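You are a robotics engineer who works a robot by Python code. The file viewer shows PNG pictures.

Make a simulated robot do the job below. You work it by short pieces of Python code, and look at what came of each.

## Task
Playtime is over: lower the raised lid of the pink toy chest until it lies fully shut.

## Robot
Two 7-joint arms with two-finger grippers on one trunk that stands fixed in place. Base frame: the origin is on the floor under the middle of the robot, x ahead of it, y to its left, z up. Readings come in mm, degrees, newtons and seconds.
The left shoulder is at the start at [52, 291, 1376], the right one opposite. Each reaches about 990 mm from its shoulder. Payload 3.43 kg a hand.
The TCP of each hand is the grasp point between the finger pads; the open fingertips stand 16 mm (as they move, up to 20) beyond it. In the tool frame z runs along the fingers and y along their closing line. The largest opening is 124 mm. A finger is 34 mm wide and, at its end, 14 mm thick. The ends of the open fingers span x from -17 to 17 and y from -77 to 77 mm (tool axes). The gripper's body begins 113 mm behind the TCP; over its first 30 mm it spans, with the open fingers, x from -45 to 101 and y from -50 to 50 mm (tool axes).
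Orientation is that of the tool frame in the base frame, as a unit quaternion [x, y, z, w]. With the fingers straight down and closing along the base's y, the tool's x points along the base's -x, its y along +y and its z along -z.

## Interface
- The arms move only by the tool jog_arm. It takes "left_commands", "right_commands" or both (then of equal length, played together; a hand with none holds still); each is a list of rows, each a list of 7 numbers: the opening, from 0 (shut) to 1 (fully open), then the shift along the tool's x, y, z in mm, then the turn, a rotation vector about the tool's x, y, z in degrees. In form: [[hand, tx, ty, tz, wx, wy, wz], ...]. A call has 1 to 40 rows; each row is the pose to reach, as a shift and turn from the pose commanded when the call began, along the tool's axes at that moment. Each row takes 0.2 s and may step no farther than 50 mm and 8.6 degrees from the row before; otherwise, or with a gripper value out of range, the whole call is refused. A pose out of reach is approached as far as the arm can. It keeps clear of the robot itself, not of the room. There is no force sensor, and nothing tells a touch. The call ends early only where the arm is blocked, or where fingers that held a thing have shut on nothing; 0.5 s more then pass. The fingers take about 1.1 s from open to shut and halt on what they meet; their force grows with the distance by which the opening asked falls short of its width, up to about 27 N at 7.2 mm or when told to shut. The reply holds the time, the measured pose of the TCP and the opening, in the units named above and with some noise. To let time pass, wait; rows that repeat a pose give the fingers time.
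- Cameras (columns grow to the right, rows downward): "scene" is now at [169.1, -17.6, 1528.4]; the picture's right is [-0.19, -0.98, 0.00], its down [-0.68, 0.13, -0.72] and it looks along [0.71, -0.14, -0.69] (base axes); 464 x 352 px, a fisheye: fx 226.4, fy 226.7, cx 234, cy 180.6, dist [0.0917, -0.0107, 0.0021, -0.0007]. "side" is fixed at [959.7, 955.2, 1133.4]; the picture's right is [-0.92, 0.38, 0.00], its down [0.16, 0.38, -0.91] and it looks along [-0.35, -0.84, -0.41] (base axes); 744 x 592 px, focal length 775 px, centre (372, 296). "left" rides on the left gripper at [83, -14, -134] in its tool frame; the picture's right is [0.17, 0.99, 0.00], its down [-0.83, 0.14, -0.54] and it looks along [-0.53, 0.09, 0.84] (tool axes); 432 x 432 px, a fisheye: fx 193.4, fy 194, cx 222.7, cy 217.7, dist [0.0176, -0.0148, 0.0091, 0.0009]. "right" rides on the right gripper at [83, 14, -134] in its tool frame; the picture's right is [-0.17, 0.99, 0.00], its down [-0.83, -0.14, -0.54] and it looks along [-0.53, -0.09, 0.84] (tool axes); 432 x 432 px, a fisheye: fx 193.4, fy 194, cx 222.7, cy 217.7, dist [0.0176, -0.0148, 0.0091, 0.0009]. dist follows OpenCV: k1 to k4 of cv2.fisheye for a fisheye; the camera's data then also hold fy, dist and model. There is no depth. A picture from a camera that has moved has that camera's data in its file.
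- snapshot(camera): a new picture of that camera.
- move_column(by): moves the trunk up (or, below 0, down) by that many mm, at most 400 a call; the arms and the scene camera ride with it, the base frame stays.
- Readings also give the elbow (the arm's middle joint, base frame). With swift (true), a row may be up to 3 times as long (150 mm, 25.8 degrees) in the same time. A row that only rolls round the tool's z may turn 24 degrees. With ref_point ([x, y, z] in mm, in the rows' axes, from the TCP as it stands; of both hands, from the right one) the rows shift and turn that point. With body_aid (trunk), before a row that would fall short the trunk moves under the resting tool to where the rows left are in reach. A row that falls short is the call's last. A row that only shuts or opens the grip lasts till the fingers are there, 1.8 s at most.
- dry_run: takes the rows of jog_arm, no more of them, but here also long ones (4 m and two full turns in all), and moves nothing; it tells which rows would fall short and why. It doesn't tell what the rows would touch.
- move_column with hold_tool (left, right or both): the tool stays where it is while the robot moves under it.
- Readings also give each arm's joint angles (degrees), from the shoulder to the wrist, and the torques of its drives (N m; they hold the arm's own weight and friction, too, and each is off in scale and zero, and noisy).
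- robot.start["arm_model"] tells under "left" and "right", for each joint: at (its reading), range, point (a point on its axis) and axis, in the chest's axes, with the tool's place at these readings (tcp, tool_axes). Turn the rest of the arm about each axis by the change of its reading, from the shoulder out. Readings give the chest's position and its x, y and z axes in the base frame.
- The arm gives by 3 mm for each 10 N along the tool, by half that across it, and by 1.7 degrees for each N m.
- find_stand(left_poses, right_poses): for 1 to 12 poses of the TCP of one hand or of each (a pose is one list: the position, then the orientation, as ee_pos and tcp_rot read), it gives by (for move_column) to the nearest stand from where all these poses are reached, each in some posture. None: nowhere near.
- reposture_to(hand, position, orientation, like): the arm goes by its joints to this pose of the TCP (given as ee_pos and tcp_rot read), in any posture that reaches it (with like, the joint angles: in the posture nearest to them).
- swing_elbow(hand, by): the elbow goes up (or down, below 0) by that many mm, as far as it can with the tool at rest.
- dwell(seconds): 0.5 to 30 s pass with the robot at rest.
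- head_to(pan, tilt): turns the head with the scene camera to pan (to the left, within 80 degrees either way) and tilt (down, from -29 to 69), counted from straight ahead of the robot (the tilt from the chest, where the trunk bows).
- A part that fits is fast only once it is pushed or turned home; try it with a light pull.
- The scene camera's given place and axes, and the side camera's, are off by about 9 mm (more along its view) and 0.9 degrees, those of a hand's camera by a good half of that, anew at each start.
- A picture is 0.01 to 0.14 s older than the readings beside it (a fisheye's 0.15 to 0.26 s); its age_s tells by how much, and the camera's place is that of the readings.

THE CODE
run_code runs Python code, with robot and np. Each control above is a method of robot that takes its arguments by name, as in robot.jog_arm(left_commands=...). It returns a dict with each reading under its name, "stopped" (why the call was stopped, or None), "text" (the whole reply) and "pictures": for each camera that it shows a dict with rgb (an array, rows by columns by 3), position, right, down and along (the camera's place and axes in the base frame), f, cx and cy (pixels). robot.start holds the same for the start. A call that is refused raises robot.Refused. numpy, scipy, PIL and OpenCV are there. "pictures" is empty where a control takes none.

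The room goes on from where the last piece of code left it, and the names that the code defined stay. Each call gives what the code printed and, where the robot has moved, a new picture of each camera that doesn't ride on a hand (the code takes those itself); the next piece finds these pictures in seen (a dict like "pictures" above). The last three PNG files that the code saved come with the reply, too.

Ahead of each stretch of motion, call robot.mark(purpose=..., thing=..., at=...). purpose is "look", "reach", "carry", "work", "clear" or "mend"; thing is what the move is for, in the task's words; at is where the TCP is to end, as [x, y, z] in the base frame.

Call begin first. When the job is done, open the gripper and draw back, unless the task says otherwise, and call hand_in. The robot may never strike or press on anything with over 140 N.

Request:
begin()

```text
The code runs in /workdir/runs/start0.
time_s: 0.0
left_ee_pos: [565.0, 176.2, 896.3]
left_tcp_rot: [-0.001, 1.0, 0.0, 0.0]
left_gripper_width: 124.1
left_joint angles: [42.7, -5.3, -11.0, 88.4, -1.3, -112.1, 13.4]
left_joint torques: [18.95, -5.21, 0.3, 10.46, -0.07, -0.04, 0.0]
left_elbow: [232.4, 253.0, 1036.3]
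right_ee_pos: [512.7, -293.1, 921.6]
right_tcp_rot: [0.0, 1.0, 0.0, 0.0]
right_gripper_width: 124.3
right_joint angles: [97.7, 40.1, -95.6, 97.2, -78.0, -10.6, 146.5]
right_joint torques: [22.19, 0.74, 10.96, 0.14, 0.17, 0.09, 0.39]
right_elbow: [358.5, -514.4, 1306.5]
trunk travel left (down, up): [-524.0, 67.0]
chest position: [32.6, -0.0, 1381.9]
chest axes: [[0.9422, 0.0, -0.3351], [0.0, 1.0, 0.0], [0.3351, 0.0, 0.9422]]
head pan, tilt: [-11.0, 43.6]
at 0 s; pictures: scene, side
```

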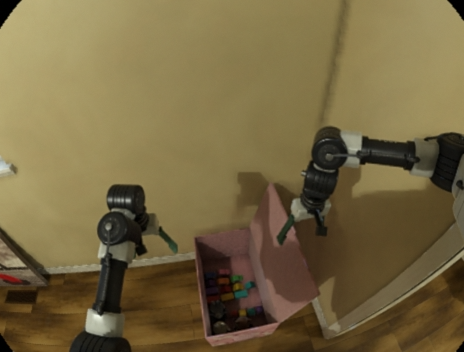

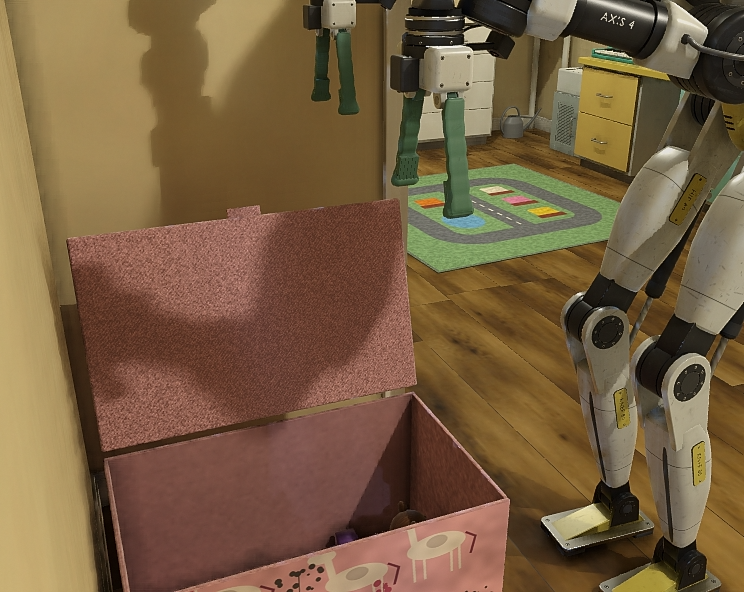

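```python
from PIL import Image
import cv2
print(robot.start.keys())
print(robot.start['text'])
print(robot.start['arm_model'])
P={}
for c in ['scene','side','left','right']:
    r=robot.snapshot(camera=c)
    P[c]=r['pictures'][c]
    print(c,{k:v for k,v in P[c].items() if k!='rgb'})
Image.fromarray(P['scene']['rgb']).crop((170,160,350,352)).resize((1080,1152),Image.BICUBIC).save('a.png')
Image.fromarray(P['left']['rgb']).resize((1080,1080),Image.BICUBIC).save('b.png')
Image.fromarray(P['right']['rgb']).resize((1080,1080),Image.BICUBIC).save('c.png')
```

```text
dict_keys(['stopped', 'text', 'time_s', 'left_ee_pos', 'left_tcp_rot', 'left_gripper_width', 'left_joint angles', 'left_joint torques', 'left_elbow', 'right_ee_pos', 'right_tcp_rot', 'right_gripper_width', 'right_joint angles', 'right_joint torques', 'right_elbow', 'trunk travel left (down, up)', 'chest position', 'chest axes', 'head pan, tilt', 'pictures', 'arm_model'])
time_s: 0.0
left_ee_pos: [565.0, 176.2, 896.3]
left_tcp_rot: [-0.001, 1.0, 0.0, 0.0]
left_gripper_width: 124.1
left_joint angles: [42.7, -5.3, -11.0, 88.4, -1.3, -112.1, 13.4]
left_joint torques: [18.95, -5.21, 0.3, 10.46, -0.07, -0.04, 0.0]
left_elbow: [232.4, 253.0, 1036.3]
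right_ee_pos: [512.7, -293.1, 921.6]
right_tcp_rot: [0.0, 1.0, 0.0, 0.0]
right_gripper_width: 124.3
right_joint angles: [97.7, 40.1, -95.6, 97.2, -78.0, -10.6, 146.5]
right_joint torques: [22.19, 0.74, 10.96, 0.14, 0.17, 0.09, 0.39]
right_elbow: [358.5, -514.4, 1306.5]
trunk travel left (down, up): [-524.0, 67.0]
chest position: [32.6, -0.0, 1381.9]
chest axes: [[0.9422, 0.0, -0.3351], [0.0, 1.0, 0.0], [0.3351, 0.0, 0.9422]]
head pan, tilt: [-11.0, 43.6]
{'left': {'at': [42.74, -5.33, -11.03, 88.4, -1.3, -112.14, 13.43], 'range': [[-66.0, 170.0], [-23.0, 147.0], [-147.0, 147.0], [2.0, 144.0], [-84.0, 84.0], [-115.0, 115.0], [-172.0, 172.0]], 'point': [[20.0, 216.0, 0.0], [20.0, 291.0, 0.0], [98.0, 280.3, -84.4], [302.8, 249.1, -259.6], [523.8, 193.2, -102.6], [581.8, 176.0, -49.9], [600.2, 176.0, -101.7]], 'axis': [[0.0, -1.0, 0.0], [0.7345, 0.0, 0.6786], [-0.6757, 0.0929, 0.7313], [-0.2024, -0.9773, -0.0629], [-0.6557, 0.0875, 0.7499], [-0.2188, -0.9727, -0.0778], [-0.3351, 0.0, 0.9422]], 'slides': [False, False, False, False, False, False, False], 'tcp': [663.9, 176.0, -280.7], 'tool_axes': [[-0.9422, 0.0, -0.3351], [0.0, 1.0, 0.0], [0.3351, 0.0, -0.9422]]}, 'right': {'at': [97.73, 40.07, -95.59, 97.22, -77.96, -10.61, 146.51], 'range': [[-66.0, 170.0], [-23.0, 147.0], [-147.0, 147.0], [2.0, 144.0], [-84.0, 84.0], [-115.0, 115.0], [-172.0, 172.0]], 'point': [[20.0, -216.1, 0.0], [20.0, -291.0, 0.0], [107.5, -365.3, 11.9], [332.6, -514.2, 39.3], [509.9, -301.7, 36.1], [524.7, -293.5, -42.3], [543.1, -293.5, -94.2]], 'axis': [[0.0, -1.0, 0.0], [0.1346, 0.0, -0.9909], [0.7583, -0.6437, 0.103], [-0.0717, 0.0746, 0.9946], [0.8337, -0.5429, 0.1009], [0.5205, 0.8336, 0.1848], [0.3348, -0.0001, -0.9423]], 'slides': [False, False, False, False, False, False, False], 'tcp': [606.7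, -293.6, -273.2], 'tool_axes': [[-0.9423, 0.0006, -0.3348], [0.0006, 1.0, 0.0001], [0.3348, -0.0001, -0.9423]]}}
scene {'position': array([ 169.1,  -17.6, 1528.4]), 'right': array([-0.1916, -0.9815,  0.    ]), 'down': array([-0.677 ,  0.1322, -0.724 ]), 'along': array([ 0.7106, -0.1387, -0.6898]), 'f': 226.4, 'cx': 234.0, 'cy': 180.6, 'fy': 226.7, 'dist': array([ 0.0917, -0.0107,  0.0021, -0.0007]), 'model': 'fisheye', 'age_s': 0.209}
side {'position': array([ 959.7,  955.2, 1133.4]), 'right': array([-0.9237,  0.3831,  0.    ]), 'down': array([ 0.1557,  0.3753, -0.9137]), 'along': array([-0.3501, -0.844 , -0.4063]), 'f': 775.4, 'cx': 372.0, 'cy': 296.0, 'age_s': 0.058}
left {'position': array([ 481. ,  161.9, 1029.5]), 'right': array([-1.650e-01,  9.863e-01, -4.000e-04]), 'down': array([0.8315, 0.1394, 0.5376]), 'along': array([ 0.5304,  0.0884, -0.8432]), 'f': 193.4, 'cx': 222.7, 'cy': 217.7, 'fy': 194.0, 'dist': array([ 0.0176, -0.0148,  0.0091,  0.0009]), 'model': 'fisheye', 'age_s': 0.199}
right {'position': array([ 430.8, -281. , 1054.6]), 'right': array([ 1.666e-01,  9.860e-01, -4.000e-04]), 'down': array([ 0.8303, -0.1401,  0.5394]), 'along': array([ 0.5317, -0.0902, -0.8421]), 'f': 193.4, 'cx': 222.7, 'cy': 217.7, 'fy': 194.0, 'dist': array([ 0.0176, -0.0148,  0.0091,  0.0009]), 'model': 'fisheye', 'age_s': 0.244}
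at 0 s; pictures: a.png, b.png, c.png
```

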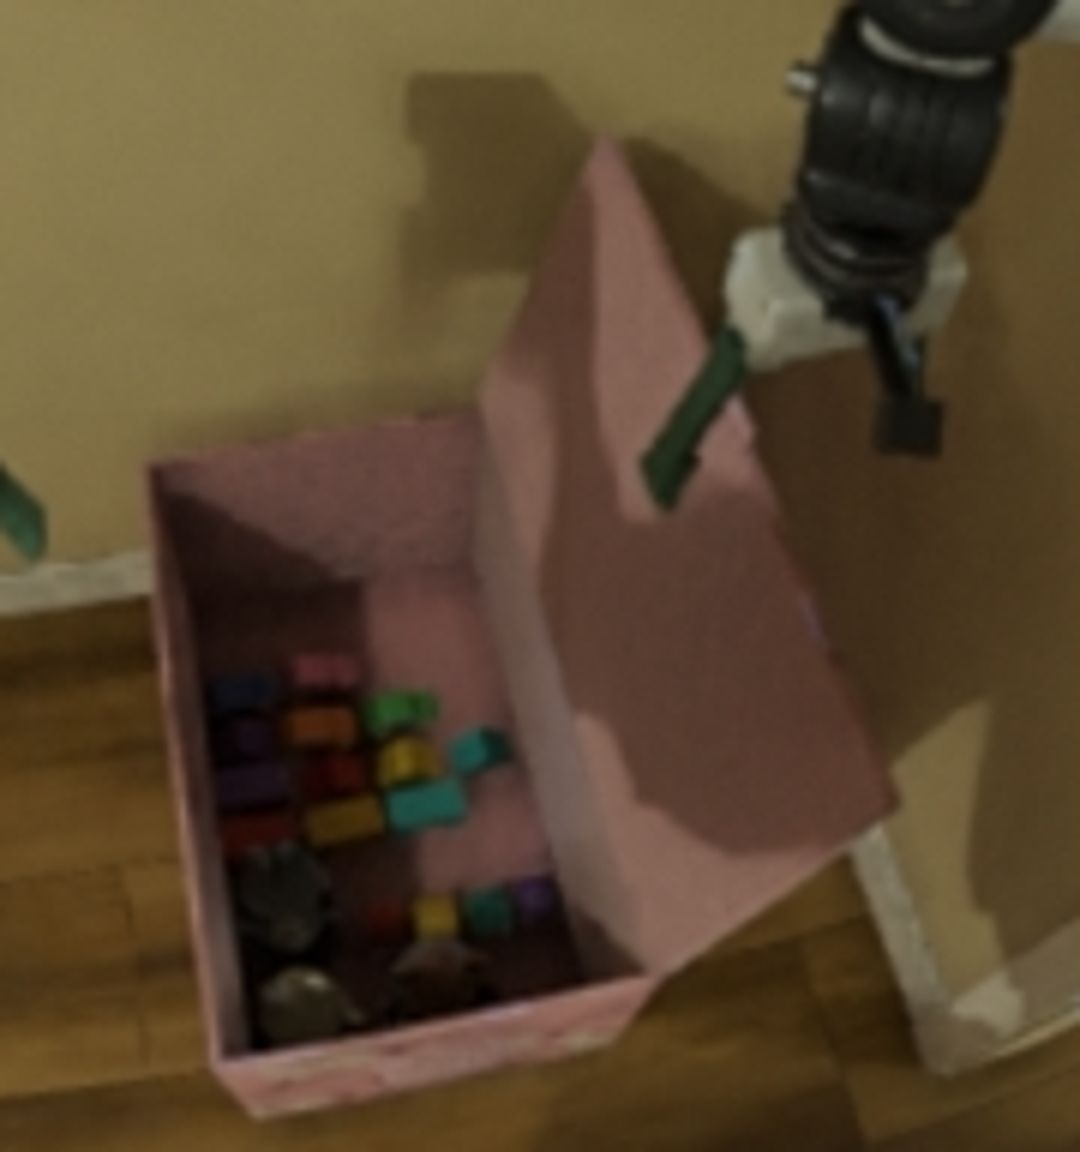

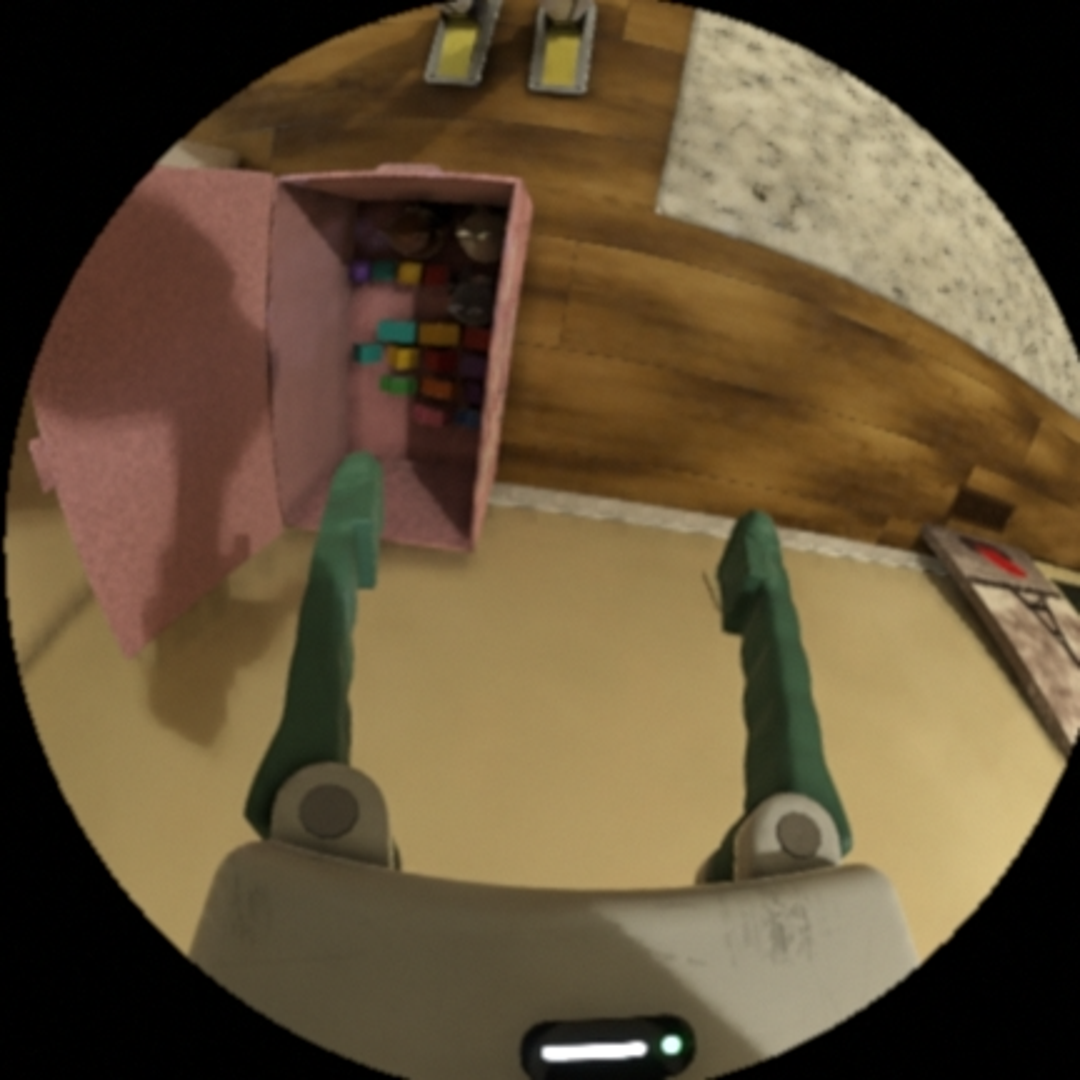

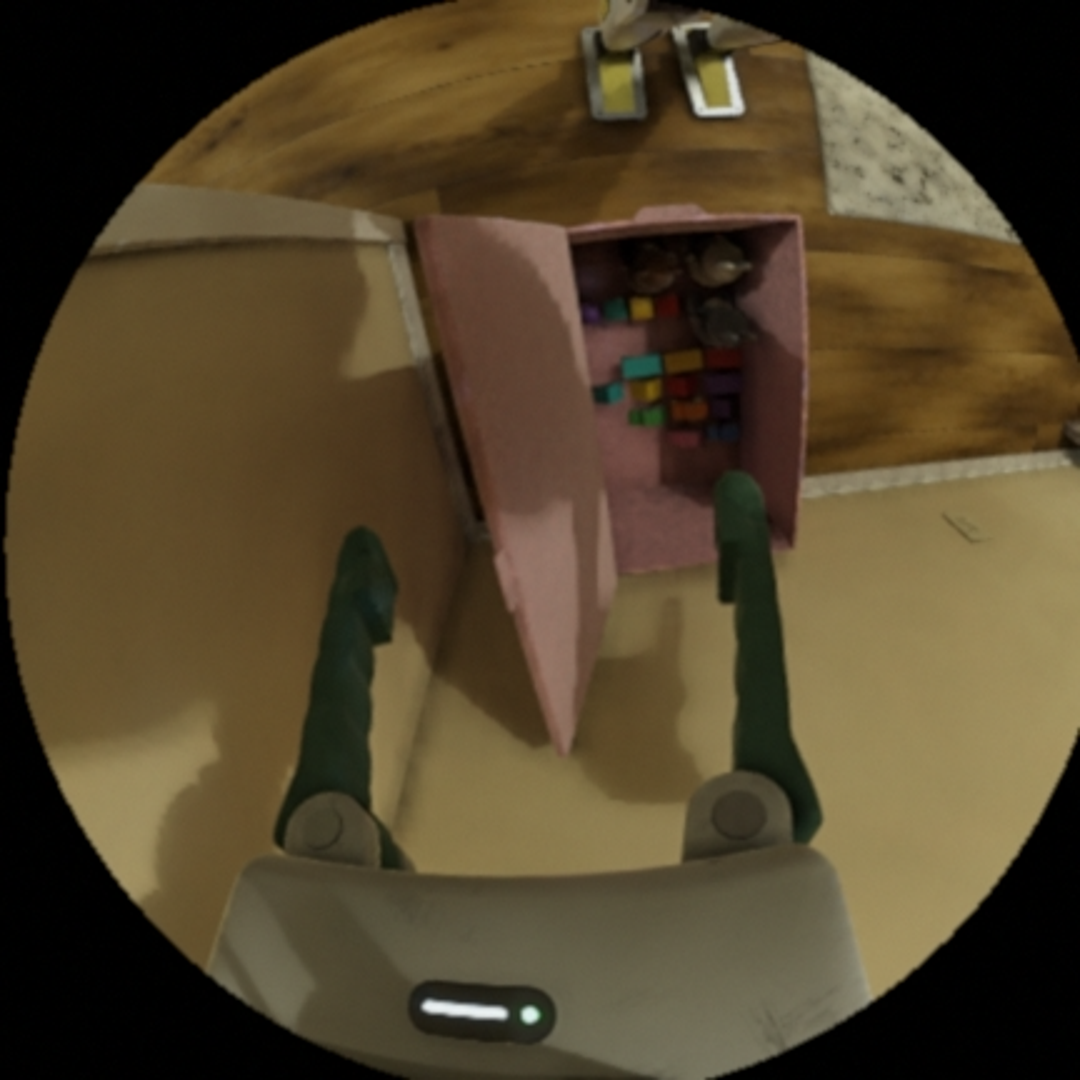

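```python
def avg(c,n=8):
    L=[robot.snapshot(camera=c)['pictures'][c] for _ in range(n)]
    p=dict(L[0]); p['rgb']=np.mean([l['rgb'].astype(float) for l in L],0).round().astype(np.uint8)
    for k in ['position','right','down','along']:
        p[k]=np.mean([l[k] for l in L],0)
    return p
for c in P: P[c]=avg(c)
from PIL import ImageDraw
def zoom(p,pts,r=20,s=10,name='a.png',cols=3,gam=1.0):
    n=len(pts); rows=(n+cols-1)//cols
    W=2*r*s
    out=Image.new('RGB',(cols*W,rows*W))
    rgb=(255*(p['rgb']/255.)**gam).astype(np.uint8)
    for i,(u,v) in enumerate(pts):
        u=int(u);v=int(v)
        im=Image.fromarray(rgb).crop((u-r,v-r,u+r,v+r)).resize((W,W),Image.BICUBIC)
        d=ImageDraw.Draw(im)
        for k in range(u-r,u+r):
            if k%5==0:
                x=(k-(u-r)+0.5)*s; d.line([x,0,x,8],fill='cyan'); d.text((x-8,10),str(k),fill='cyan')
        for k in range(v-r,v+r):
            if k%5==0:
                y=(k-(v-r)+0.5)*s; d.line([0,y,8,y],fill='cyan'); d.text((10,y-5),str(k),fill='cyan')
        d.rectangle([0,0,W-1,W-1],outline='white')
        out.paste(im,((i%cols)*W,(i//cols)*W))
    out.save(name)
zoom(P['side'],[(68,240),(243,212),(398,200),(104,455),(414,388),(507,499)],name='a.png')
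Image.fromarray(P['side']['rgb']).crop((40,170,560,592)).resize((1300,1055),Image.BICUBIC).save('b.png')
print(robot.snapshot(camera='side')['text'])
```

```text
taken
at 0 s; pictures: a.png, b.png
```

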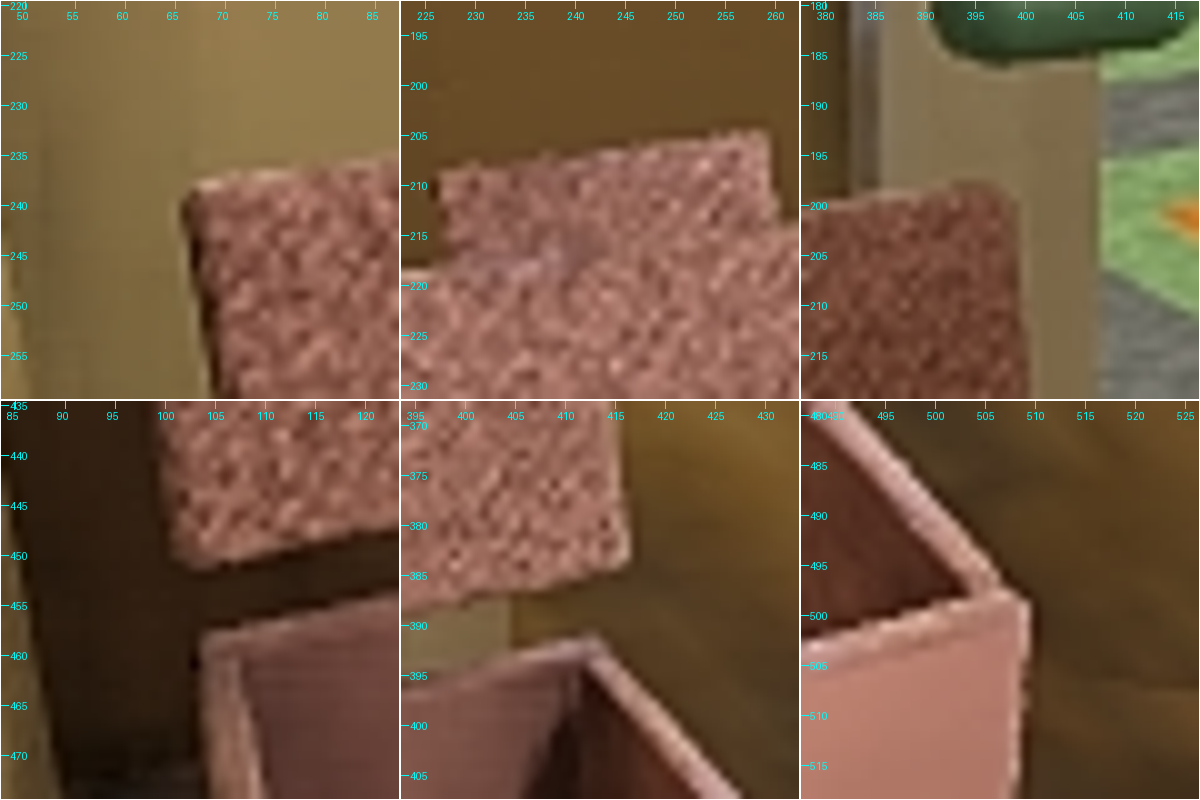

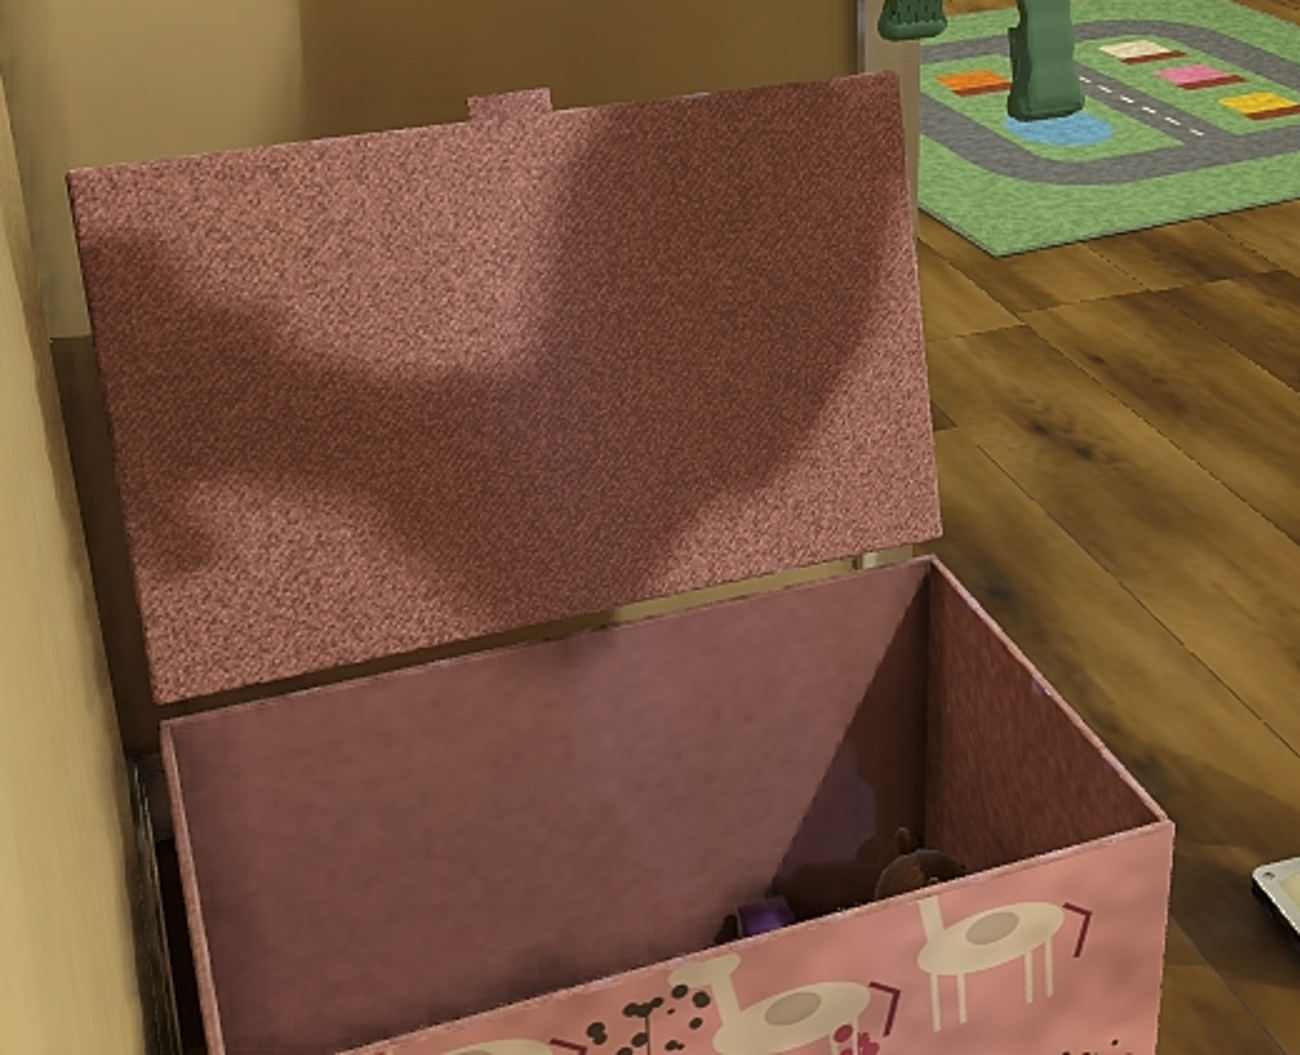

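```python
zoom(P['right'],[(225,297),(203,232),(170,88),(246,232),(228,92),(318,88),(316,217)],name='a.png',cols=4,r=16,gam=0.7)
zoom(P['left'],[(53,258),(17,185),(63,68),(114,211),(110,71),(208,72),(189,218)],name='b.png',cols=4,r=16,gam=0.7)
zoom(P['scene'],[(271,184),(294,230),(318,293),(250,226),(279,322),(206,336),(195,237)],name='c.png',cols=4,r=16,gam=0.7)
```

```text
at 0 s; pictures: a.png, b.png, c.png
```

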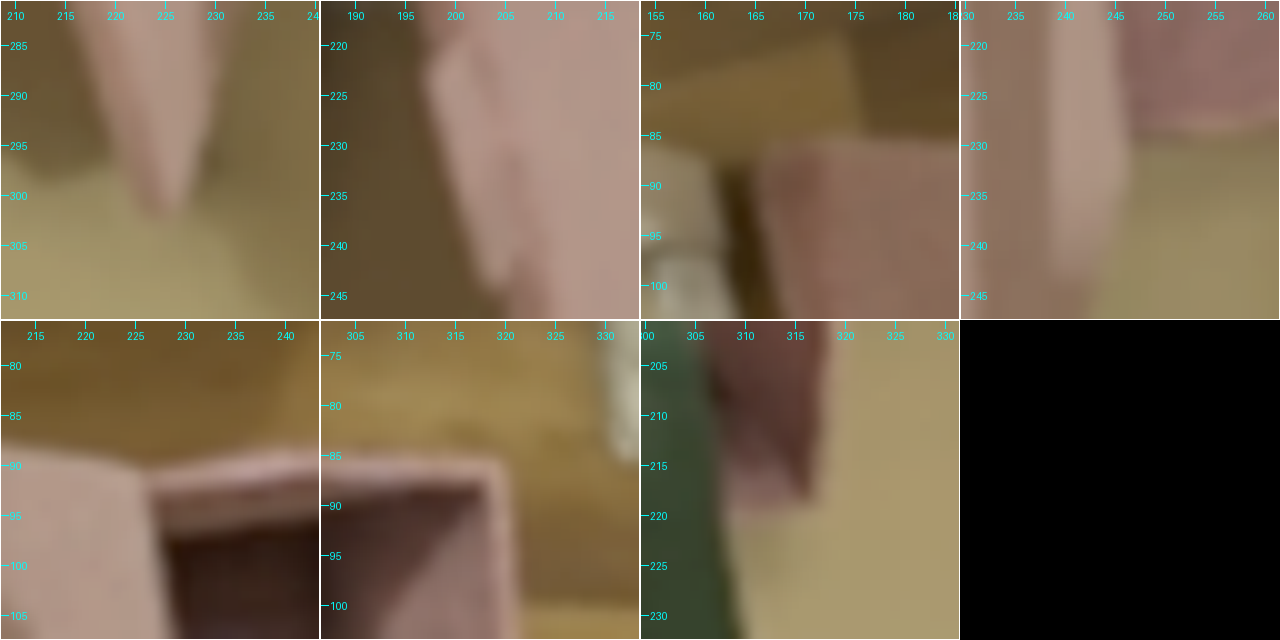

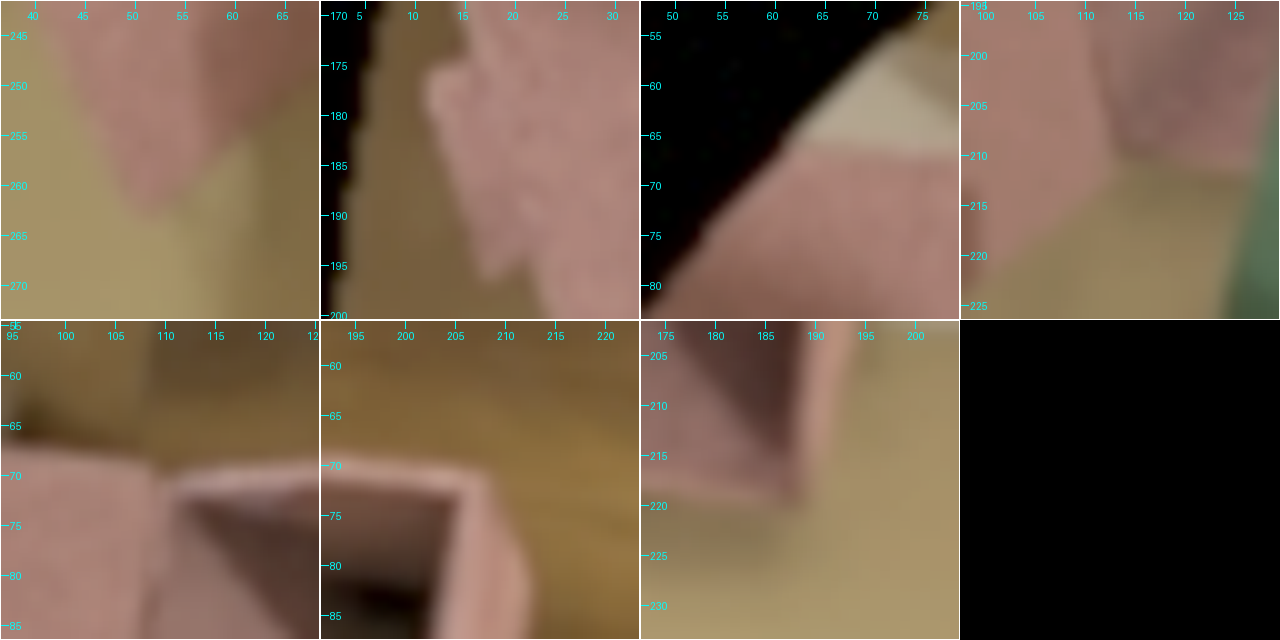

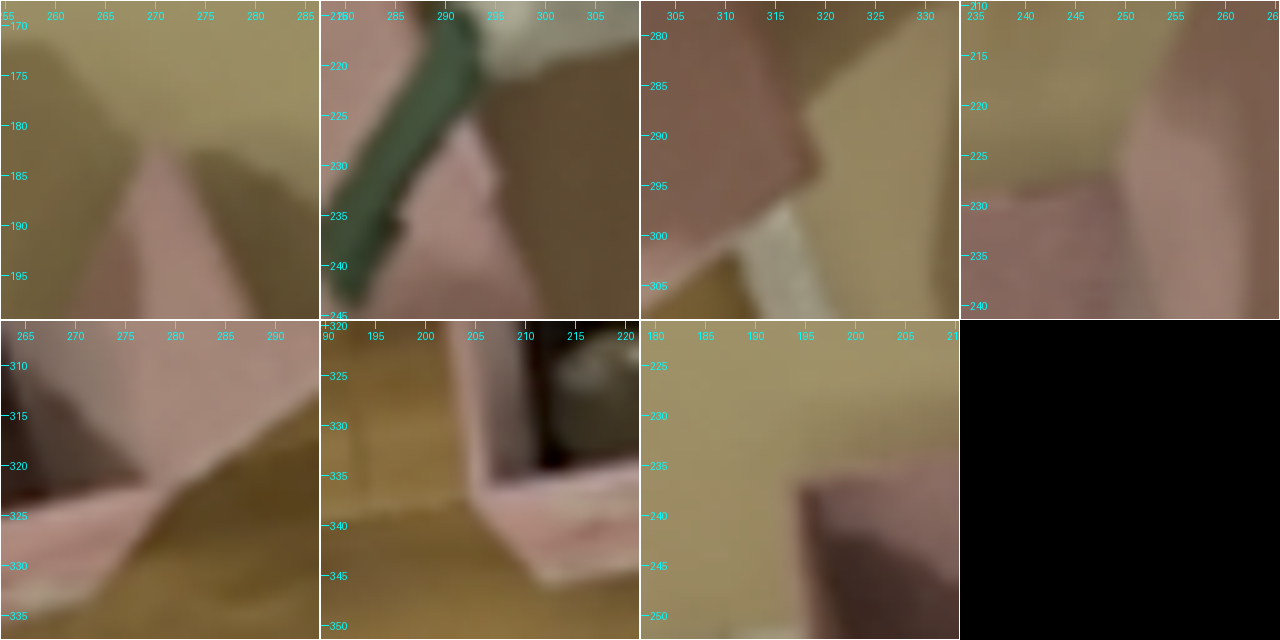

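```python
from scipy.spatial.transform import Rotation as Rot
from scipy.optimize import least_squares
def camR(p): return np.array([p['right'],p['down'],p['along']],float)
def proj(p,X,d=None):
    R=camR(p); C=np.array(p['position'],float)
    X=np.atleast_2d(X)
    Y=(X-C)@R.T
    if d is not None:
        Y=Rot.from_rotvec(np.radians(d[3:])).apply(Y-d[:3])
    if p.get('model')=='fisheye':
        r=np.hypot(Y[:,0],Y[:,1]); th=np.arctan2(r,Y[:,2]); k=p['dist']
        td=th*(1+k[0]*th**2+k[1]*th**4+k[2]*th**6+k[3]*th**8)
        return np.c_[p['cx']+p['f']*td*Y[:,0]/r,p['cy']+p['fy']*td*Y[:,1]/r]
    return np.c_[p['cx']+p['f']*Y[:,0]/Y[:,2],p['cy']+p['f']*Y[:,1]/Y[:,2]]
obs={
'LTF':{'side':(67.5,238),'right':(226.5,301.5),'left':(51.5,263.5),'scene':(269.5,181.5)},
'LTN':{'side':(398.7,197.5),'right':(171.5,85),'scene':(318,295)},
'LBF':{'side':(101.5,451.7),'right':(246.3,233),'left':(113,211.7),'scene':(249,225)},
'LBN':{'side':(416.5,384),'right':(226,90.5),'left':(109.5,69.3),'scene':(278.5,323)},
'BBF':{'side':(103.5,458),'left':(113,210)},
'BBN':{'side':(413,391)},
'BFN':{'side':(509.5,498.7),'right':(320,85.5),'left':(207.5,70.5),'scene':(204.7,338)},
'BFF':{'right':(317.5,219.3),'left':(189,220.3),'scene':(194,236.3)},
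'TF':{'side':(226.5,208.7),'right':(203.5,244.5),'left':(17,196.7)},
'TN':{'side':(259.2,204.6),'right':(197.5,221.5),'left':(11,176),'scene':(295.7,231.5)},
}
for k,o in obs.items():
    if len(o)<2: continue
    f=lambda X: np.concatenate([proj(P[c],X)[0]-o[c] for c in o])
    s=least_squares(f,[600,-100,500]); print(k,s.x.round(1),s.fun.round(1))
cams=['scene','side','left','right']
def model(q):
    x0,y0,yaw,L,W,H,ang,ly,lz,D,Ll,tw,th=q[:13]
    Rz=Rot.from_euler('z',yaw,degrees=True)
    a=np.radians(ang); e=np.array([0,np.cos(a),np.sin(a)]); b=np.array([0,ly,H+lz]); ex=np.array([1.,0,0])
    M={'BBF':[L/2,0,H],'BBN':[-L/2,0,H],'BFF':[L/2,W,H],'BFN':[-L/2,W,H],
       'LBF':b+ex*Ll/2,'LBN':b-ex*Ll/2,'LTF':b+ex*Ll/2+D*e,'LTN':b-ex*Ll/2+D*e,
       'TF':b+ex*tw/2+(D+th)*e,'TN':b-ex*tw/2+(D+th)*e}
    return {k:Rz.apply(np.array(v,float))+[x0,y0,0] for k,v in M.items()}
def res(q):
    M=model(q); r=[]
    for k,o in obs.items():
        for c in o:
            i=cams.index(c); r+=list((proj(P[c],M[k],q[13+6*i:19+6*i])[0]-o[c])/0.6)
    for i,c in enumerate(cams):
        s=1 if i<2 else 0.55
        r+=list(q[13+6*i:19+6*i]/(s*np.array([4.5,4.5,7,.52,.52,.52])))
    return np.array(r)
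q0=np.r_[650,-230,0,560,330,400,100,0,10,330,560,55,15,np.zeros(24)]
s=least_squares(res,q0); q=s.x
cov=np.linalg.inv(s.jac.T@s.jac)
for n,v,sd in zip('x0,y0,yaw,L,W,H,ang,ly,lz,D,Ll,tw,th'.split(','),q,np.sqrt(np.diag(cov))): print(n,round(v,1),round(sd,1))
print(q[13:].reshape(4,6).round(2)); print(s.fun.round(1))
for k,v in model(q).items(): print(k,v.round(1))
```

```text
LTF [ 962.7 -357.7  703. ] [-1.4 -1.9  0.3 -1.8  1.  -1.8 -0.8  2. ]
LTN [ 364.9 -361.8  698.6] [-3.4  0.3 -1.  -3.6 -3.  -0.2]
LBF [ 966.  -264.   339.3] [-1.2 -1.1 -0.5 -3.1  1.4  0.1 -0.9  1.2]
LBN [ 361.1 -264.5  338.1] [-2.  -0.8 -1.9 -3.4  2.1  0.6 -2.6  0.3]
BBF [ 963.6 -276.6  315.7] [-0.5 -0.5  1.3 -1.6]
BFN [362.   96.  317.4] [-0.9 -0.5 -1.6 -2.9  1.9  1.7 -1.4  0.3]
BFF [963.3  89.  331.3] [-0.5 -1.6 -0.8  0.9 -1.3 -0.4]
TF [ 695.9 -368.2  720.6] [-2.8 -3.1  0.6 -3.5  2.3 -1.4]
TN [ 635.9 -369.6  720.5] [-2.7 -3.  -0.4 -2.6  2.5 -0.9 -1.7  1.2]
x0 668.5 2.6
y0 -276.7 4.1
yaw 0.0 0.2
L 603.3 3.6
W 370.3 2.8
H 324.1 5.0
ang 105.5 0.3
ly 12.5 2.5
lz 22.0 1.8
D 373.2 2.3
Ll 604.4 3.3
tw 60.8 1.2
th 19.6 0.9
[[ 1.51 -0.28  7.28 -0.    0.3  -0.37]
 [-0.44 -0.73 -3.98 -0.28  0.29  0.02]
 [-0.35  0.45  3.89  0.39 -0.07 -0.18]
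 [ 0.08 -1.17 -5.48 -0.19  0.2   0.39]]
[-1.8  0.8 -1.8  1.1 -0.7 -0.6  1.6  0.5 -0.7  1.6 -1.5 -0.6  0.2 -1.2
  0.9 -0.5  0.2 -0.7  0.5  1.3  0.4  0.3 -0.3  0.5 -0.2 -0.6 -0.7  0.1
 -1.2 -0.6  0.  -0.1  0.1 -0.7  0.4 -0.2  0.1 -0.1 -0.8  0.4  0.2  0.7
  0.7  0.3 -0.2  0.2  0.1  0.2 -1.5 -0.   0.2 -1.2  2.  -0.9  0.2 -0.4
  1.2 -0.7  1.5  0.6  0.2  0.  -0.4  0.7  0.3 -0.1  1.  -0.   0.6 -0.7
 -0.1 -0.2 -0.6 -0.5  0.6  0.  -0.1  0.2  1.   1.4 -0.2 -0.6  0.  -0.5
 -1.4 -0.7  0.7  1.4]
BBF [ 970.1 -276.6  324.1]
BBN [ 366.8 -276.9  324.1]
BFF [969.9  93.7 324.1]
BFN [366.6  93.4 324.1]
LBF [ 970.6 -264.1  346.1]
LBN [ 366.3 -264.4  346.1]
LTF [ 970.7 -363.5  705.8]
LTN [ 366.3 -363.8  705.8]
TF [ 698.9 -368.9  724.7]
TN [ 638.1 -368.9  724.7]
at 0 s; pictures: none, as the robot has not moved
```

```python
HY,HZ=-279.,339.; XT=668.5
def lidax(th):
    a=np.radians(th); return np.array([0,np.cos(a),np.sin(a)]),np.array([0,-np.sin(a),np.cos(a)])
def pose(th,psi,rel=0,flip=False,r=397,off=-7,x=XT):
    e,n=lidax(th); p=np.array([x,HY,HZ])+r*e+off*n
    e2,n2=lidax(th+rel); ps=np.radians(psi)
    z=-np.cos(ps)*e2+np.sin(ps)*np.array([1.,0,0])
    y=n2 if flip else -n2
    xx=np.cross(y,z)
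    return p,Rot.from_matrix(np.c_[xx,y,z])
def pl(pr): return [float(v) for v in np.r_[pr[0],pr[1].as_quat()]]
r=robot.find_stand(right_poses=[pl(pose(105.5,30))]); print(r)
for hand in ['left','right']:
  for flip in [False,True]:
    for psi in [0,30,45,60]:
        out=[]
        for th in [105.5,80,50,25,0]:
            r=robot.find_stand(**{hand+'_poses':[pl(pose(th,psi,0,flip))]}); out.append(r.get('by'))
        r=robot.find_stand(**{hand+'_poses':[pl(pose(th,psi,0,flip)) for th in [105.5,80,50,25,0]]})
        print(hand,flip,psi,out,r.get('by'))
```

```text
{'stopped': None, 'text': 'by: -100.0', 'by': -100.0, 'pictures': {}}
left False 0 [None, None, -400.0, -500.0, None] None
left False 30 [None, None, -300.0, -400.0, -500.0] None
left False 45 [None, -400.0, -200.0, -400.0, -500.0] None
left False 60 [None, -400.0, -300.0, -400.0, -500.0] None
left True 0 [None, None, -400.0, -500.0, None] None
left True 30 [None, None, -300.0, -400.0, -500.0] None
left True 45 [None, -400.0, -200.0, -400.0, -500.0] None
left True 60 [None, -400.0, -300.0, -400.0, -500.0] None
right False 0 [-300.0, -300.0, None, None, None] None
right False 30 [-100.0, -100.0, -300.0, None, None] None
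right False 45 [-100.0, -100.0, -300.0, None, None] None
right False 60 [-100.0, -100.0, -300.0, None, None] None
right True 0 [-300.0, -300.0, None, None, None] None
right True 30 [-100.0, -100.0, -300.0, None, None] None
right True 45 [-100.0, -100.0, -300.0, None, None] None
right True 60 [-100.0, -100.0, -300.0, None, None] None
at 0 s; pictures: scene, side
```

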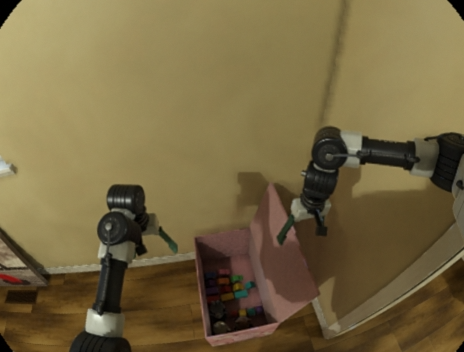

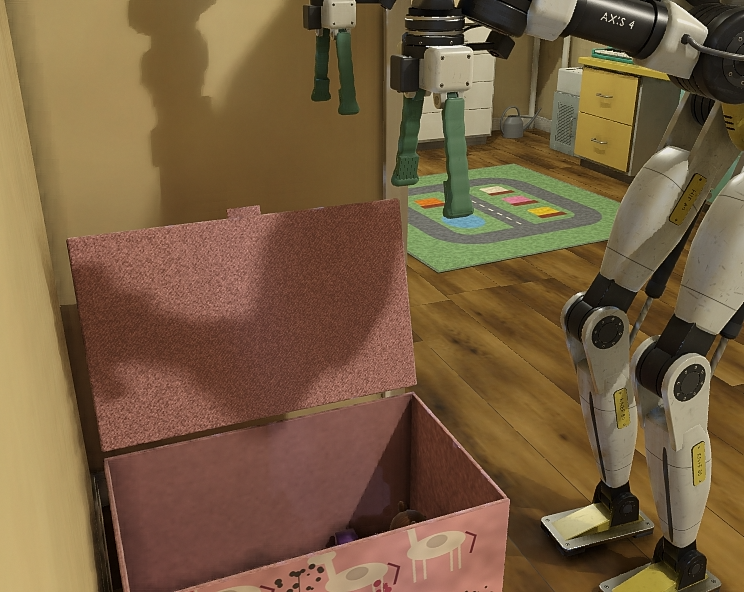

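```python
def fs(hand,ps): return robot.find_stand(**{hand+'_poses':[pl(p) for p in ps]}).get('by')
print('left start')
for x in [668.5,600,520,420]:
  for psi in [0,30,45,60]:
    print(x,psi,[(rel,fs('left',[pose(105.5,psi,rel,x=x,r=385)]),fs('left',[pose(105.5,psi,rel,x=x,r=385),pose(0,45,0)])) for rel in [0,-15,-30,-45]])
print('right end')
for x in [668.5,420]:
  for psi in [0,30,45,60]:
    print(x,psi,[(rel,fs('right',[pose(0,psi,rel,x=x)])) for rel in [0,15,30,45,60,90]])
```

```text
left start
668.5 0 [(0, None, None), (-15, None, None), (-30, None, None), (-45, None, None)]
668.5 30 [(0, None, None), (-15, None, None), (-30, None, None), (-45, None, None)]
668.5 45 [(0, None, None), (-15, None, None), (-30, None, None), (-45, None, None)]
668.5 60 [(0, None, None), (-15, None, None), (-30, None, None), (-45, None, None)]
600 0 [(0, None, None), (-15, None, None), (-30, None, None), (-45, None, None)]
600 30 [(0, None, None), (-15, None, None), (-30, None, None), (-45, None, None)]
600 45 [(0, None, None), (-15, None, None), (-30, None, None), (-45, None, None)]
600 60 [(0, None, None), (-15, None, None), (-30, None, None), (-45, None, None)]
520 0 [(0, None, None), (-15, None, None), (-30, None, None), (-45, None, None)]
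520 30 [(0, None, None), (-15, None, None), (-30, None, None), (-45, None, None)]
520 45 [(0, None, None), (-15, None, None), (-30, None, None), (-45, None, None)]
520 60 [(0, None, None), (-15, None, None), (-30, None, None), (-45, None, None)]
420 0 [(0, None, None), (-15, None, None), (-30, None, None), (-45, None, None)]
420 30 [(0, None, None), (-15, None, None), (-30, None, None), (-45, None, None)]
420 45 [(0, None, None), (-15, None, None), (-30, None, None), (-45, None, None)]
420 60 [(0, None, None), (-15, None, None), (-30, None, None), (-45, None, None)]
right end
668.5 0 [(0, None), (15, None), (30, None), (45, None), (60, None), (90, None)]
668.5 30 [(0, None), (15, None), (30, None), (45, None), (60, None), (90, None)]
668.5 45 [(0, None), (15, None), (30, None), (45, None), (60, None), (90, None)]
668.5 60 [(0, None), (15, None), (30, None), (45, None), (60, None), (90, None)]
420 0 [(0, None), (15, None), (30, None), (45, None), (60, None), (90, None)]
420 30 [(0, None), (15, None), (30, None), (45, None), (60, None), (90, -400.0)]
420 45 [(0, None), (15, None), (30, None), (45, None), (60, None), (90, None)]
420 60 [(0, None), (15, None), (30, None), (45, None), (60, None), (90, None)]
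at 0 s; pictures: scene, side
```

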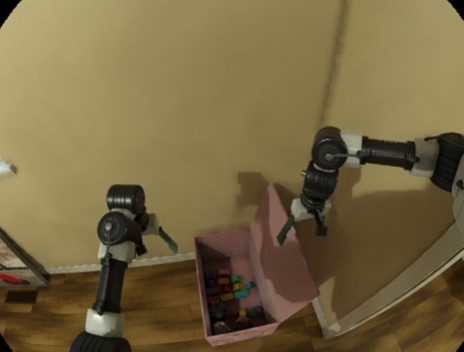

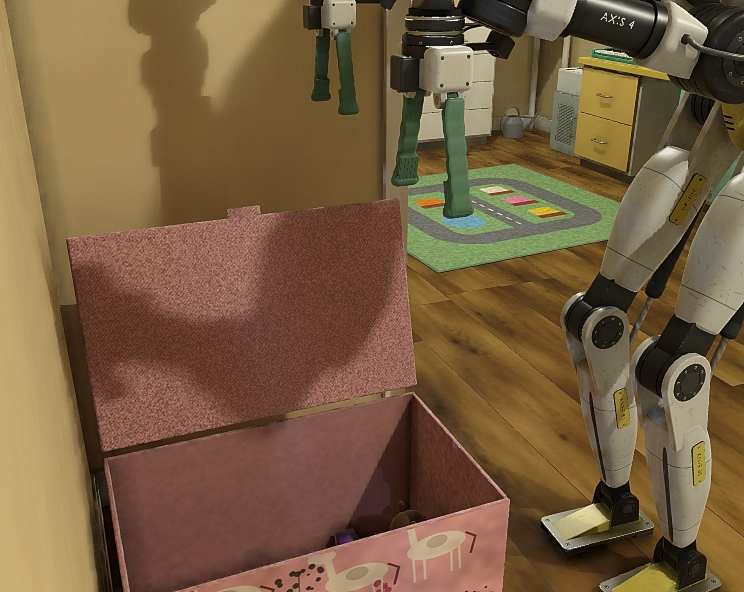

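```python
import time
t0=time.time()
print('left start, strong lean')
for psi in [0,20,40]:
    print(psi,[(rel,fs('left',[pose(105.5,psi,rel,r=390)]),fs('left',[pose(105.5,psi,rel,r=390),pose(0,45,0)])) for rel in [-55,-65,-75,-90,-105]])
print('left, highest angle with end')
for psi in [15,30,45,60,70]:
    print(psi,[(th,fs('left',[pose(th,psi),pose(0,psi)])) for th in [0,50,60,70,75,80,85,90,95]])
print('right end, other leans')
for psi in [0,20,40,60,75]:
    print(psi,[(rel,fs('right',[pose(0,psi,rel)])) for rel in [0,45,90,105,120,135,150]])
print('right on the edge at low stand')
for x in [420,500,560]:
  for psi in [0,20,40,60]:
    print(x,psi,[(th,robot.find_stand(left_poses=[pl(pose(0,45))],right_poses=[pl(pose(th,psi,x=x,r=360))])['by']) for th in [105.5,90,80,70,60,45,30]])
print(time.time()-t0)
```

```text
left start, strong lean
0 [(-55, None, None), (-65, None, None), (-75, None, None), (-90, -500.0, -500.0), (-105, -500.0, -500.0)]
20 [(-55, None, None), (-65, None, None), (-75, None, None), (-90, -500.0, -500.0), (-105, -500.0, -500.0)]
40 [(-55, None, None), (-65, None, None), (-75, None, None), (-90, -500.0, -500.0), (-105, None, None)]
left, highest angle with end
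15 [(0, -500.0), (50, -500.0), (60, None), (70, None), (75, None), (80, None), (85, None), (90, None), (95, None)]
30 [(0, -500.0), (50, -500.0), (60, -500.0), (70, None), (75, None), (80, None), (85, None), (90, None), (95, None)]
45 [(0, -500.0), (50, -500.0), (60, -500.0), (70, -500.0), (75, -500.0), (80, None), (85, None), (90, None), (95, None)]
60 [(0, -500.0), (50, -500.0), (60, -500.0), (70, -500.0), (75, -500.0), (80, -400.0), (85, None), (90, None), (95, None)]
70 [(0, -500.0), (50, -500.0), (60, -500.0), (70, -500.0), (75, -500.0), (80, None), (85, None), (90, None), (95, None)]
right end, other leans
0 [(0, None), (45, None), (90, None), (105, -500.0), (120, -500.0), (135, -500.0), (150, -500.0)]
20 [(0, None), (45, None), (90, None), (105, -500.0), (120, -500.0), (135, -500.0), (150, -500.0)]
40 [(0, None), (45, None), (90, None), (105, -400.0), (120, -500.0), (135, -500.0), (150, -500.0)]
60 [(0, None), (45, None), (90, None), (105, None), (120, -500.0), (135, -500.0), (150, -500.0)]
75 [(0, None), (45, None), (90, None), (105, None), (120, None), (135, None), (150, -500.0)]
right on the edge at low stand
420 0 [(105.5, None), (90, None), (80, None), (70, None), (60, None), (45, None), (30, None)]
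420 20 [(105.5, None), (90, None), (80, None), (70, None), (60, None), (45, None), (30, None)]
420 40 [(105.5, None), (90, None), (80, None), (70, None), (60, None), (45, None), (30, None)]
420 60 [(105.5, None), (90, None), (80, None), (70, None), (60, None), (45, None), (30, None)]
500 0 [(105.5, -500.0), (90, None), (80, None), (70, None), (60, None), (45, None), (30, None)]
500 20 [(105.5, None), (90, None), (80, None), (70, None), (60, None), (45, None), (30, None)]
500 40 [(105.5, None), (90, None), (80, None), (70, None), (60, None), (45, None), (30, None)]
500 60 [(105.5, None), (90, None), (80, None), (70, None), (60, None), (45, None), (30, None)]
560 0 [(105.5, -500.0), (90, -500.0), (80, None), (70, None), (60, None), (45, None), (30, None)]
560 20 [(105.5, -500.0), (90, None), (80, None), (70, None), (60, None), (45, None), (30, None)]
560 40 [(105.5, None), (90, None), (80, None), (70, None), (60, None), (45, None), (30, None)]
560 60 [(105.5, None), (90, None), (80, None), (70, None), (60, None), (45, None), (30, None)]
29.958489894866943
at 0 s; pictures: scene, side
```

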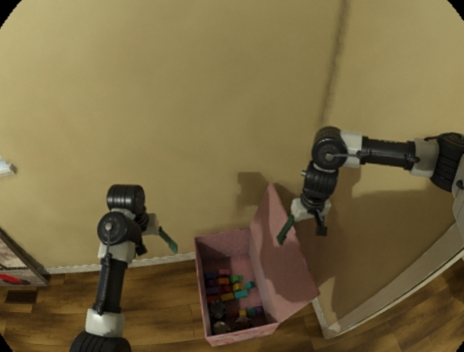

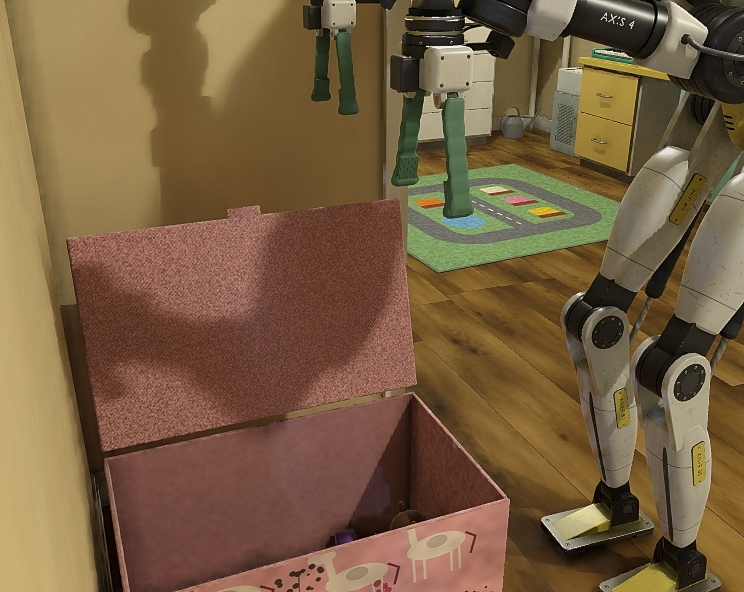

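```python
t0=time.time()
print('left alone')
for psi in [15,25,35,45]:
    print(psi,[(th,fs('left',[pose(th,psi)])) for th in [30,40,50,55,60,65,70]])
print('both, left at psi 30')
for th in [60,55]:
  for x in [400,450]:
    for psi in [0,20]:
      print(th,x,psi,[(rel,robot.find_stand(left_poses=[pl(pose(th,30))],right_poses=[pl(pose(105.5,psi,x=x,r=355)),pl(pose(th,psi,rel,x=x,r=355))])['by'],fs('right',[pose(th,psi,rel,x=x,r=355)])) for rel in [0,20,35]])
print(time.time()-t0)
def cur(r,h): return np.array(r[h+'_ee_pos'],float),Rot.from_quat(r[h+'_tcp_rot'])
def rows(base,poses,grips):
    p0,R0=base; out=[]
    if np.isscalar(grips): grips=[grips]*len(poses)
    for (p,R),g in zip(poses,grips):
        out.append([float(g)]+[float(v) for v in R0.inv().apply(p-p0)]+[float(v) for v in (R0.inv()*R).as_rotvec(degrees=True)])
    return out
S=robot.start
r=robot.dry_run(right_commands=rows(cur(S,'right'),[pose(105.5,0,x=430,r=420)]+[pose(th,0,x=430,r=355) for th in [105.5,95,85,75,65,55]],0.5))
print(r)
```

```text
left alone
15 [(30, -400.0), (40, -300.0), (50, -300.0), (55, -300.0), (60, -300.0), (65, -300.0), (70, -300.0)]
25 [(30, -400.0), (40, -300.0), (50, -300.0), (55, -300.0), (60, -300.0), (65, -300.0), (70, -400.0)]
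35 [(30, -400.0), (40, -300.0), (50, -300.0), (55, -200.0), (60, -200.0), (65, -300.0), (70, -300.0)]
45 [(30, -300.0), (40, -300.0), (50, -200.0), (55, -200.0), (60, -200.0), (65, -300.0), (70, -300.0)]
both, left at psi 30
60 400 0 [(0, -100.0, -100.0), (20, -100.0, -100.0), (35, -300.0, -100.0)]
60 400 20 [(0, -100.0, -100.0), (20, -200.0, -100.0), (35, -300.0, 0.0)]
60 450 0 [(0, -100.0, -100.0), (20, -100.0, -100.0), (35, -300.0, -100.0)]
60 450 20 [(0, -100.0, -100.0), (20, -200.0, -100.0), (35, -300.0, -100.0)]
55 400 0 [(0, -100.0, -100.0), (20, -100.0, -100.0), (35, -200.0, -100.0)]
55 400 20 [(0, -100.0, -100.0), (20, -200.0, -100.0), (35, -300.0, -100.0)]
55 450 0 [(0, None, None), (20, -200.0, -200.0), (35, -200.0, -100.0)]
55 450 20 [(0, -100.0, -100.0), (20, -200.0, -100.0), (35, -300.0, -100.0)]
12.455362558364868
{'stopped': None, 'text': "right hand would fall short: row 7 (row 7: the arm would meet the robot's body; short by 57.0 mm and 9.0 degrees; no clear posture reaches the last pose from here; it does with the tool turned by [30.0, 0.0, 0.0] degrees about the base axes; with body_aid the robot looks for a place from which the rows are in reach)", 'right hand would fall short': "row 7 (row 7: the arm would meet the robot's body; short by 57.0 mm and 9.0 degrees; no clear posture reaches the last pose from here; it does with the tool turned by [30.0, 0.0, 0.0] degrees about the base axes; with body_aid the robot looks for a place from which the rows are in reach)", 'pictures': {}}
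at 0 s; pictures: scene, side
```

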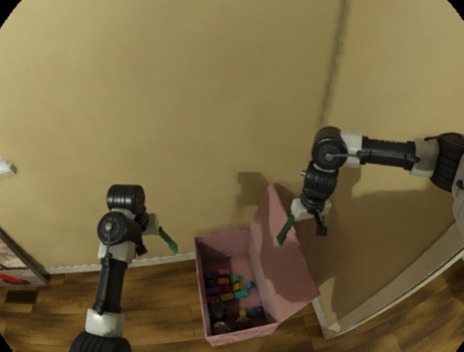

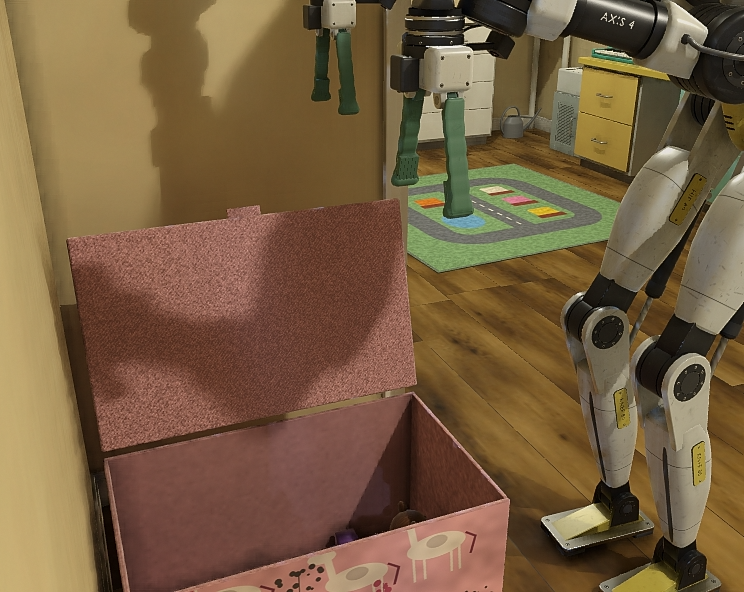

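```python
def ray(p,uv):
    if p.get('model')=='fisheye':
        a=(uv[0]-p['cx'])/p['f']; b=(uv[1]-p['cy'])/p['fy']; td=np.hypot(a,b); k=p['dist']; th=td
        for _ in range(50): th=td/(1+k[0]*th**2+k[1]*th**4+k[2]*th**6+k[3]*th**8)
        d=np.array([np.sin(th)*a/td,np.sin(th)*b/td,np.cos(th)])
    else:
        d=np.array([(uv[0]-p['cx'])/p['f'],(uv[1]-p['cy'])/p['f'],1.]); d/=np.linalg.norm(d)
    return np.array(p['position'],float),camR(p).T@d
def hit(p,uv,ax=2,val=0):
    C,d=ray(p,uv); return C+d*(val-C[ax])/d[ax]
for uv in [(412,222),(420,280),(450,400),(480,520),(300,200),(180,186)]:
    print('right',uv,hit(P['right'],np.array(uv)/2.5).round())
for uv in [(850,475),(1000,458)]: print('far',hit(P['right'],np.array(uv)/2.5).round())
for uv in [(326,339),(312,303),(400,310)]: print('scene',uv,hit(P['scene'],uv).round())
g=lambda p:(255*(p['rgb']/255.)**0.7).astype(np.uint8)
Image.fromarray(g(P['scene'])).resize((1392,1056),Image.BICUBIC).save('a.png')
Image.fromarray(g(P['right'])).crop((0,0,260,260)).resize((1040,1040),Image.BICUBIC).save('b.png')
Image.fromarray(g(P['side'])).crop((280,0,540,240)).resize((1040,960),Image.BICUBIC).save('c.png')
```

```text
right (412, 222) [ 267. -558.    0.]
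right (420, 280) [ 397. -569.    0.]
right (450, 400) [ 676. -567.    0.]
right (480, 520) [ 993. -573.    0.]
right (300, 200) [ 129. -797.    0.]
right (180, 186) [  -59. -1117.     0.]
far [1011.  419.    0.]
far [1011. 1042.    0.]
scene (326, 339) [ 229. -614.    0.]
scene (312, 303) [ 482. -610.    0.]
scene (400, 310) [  212. -1227.     0.]
at 0 s; pictures: a.png, b.png, c.png
```

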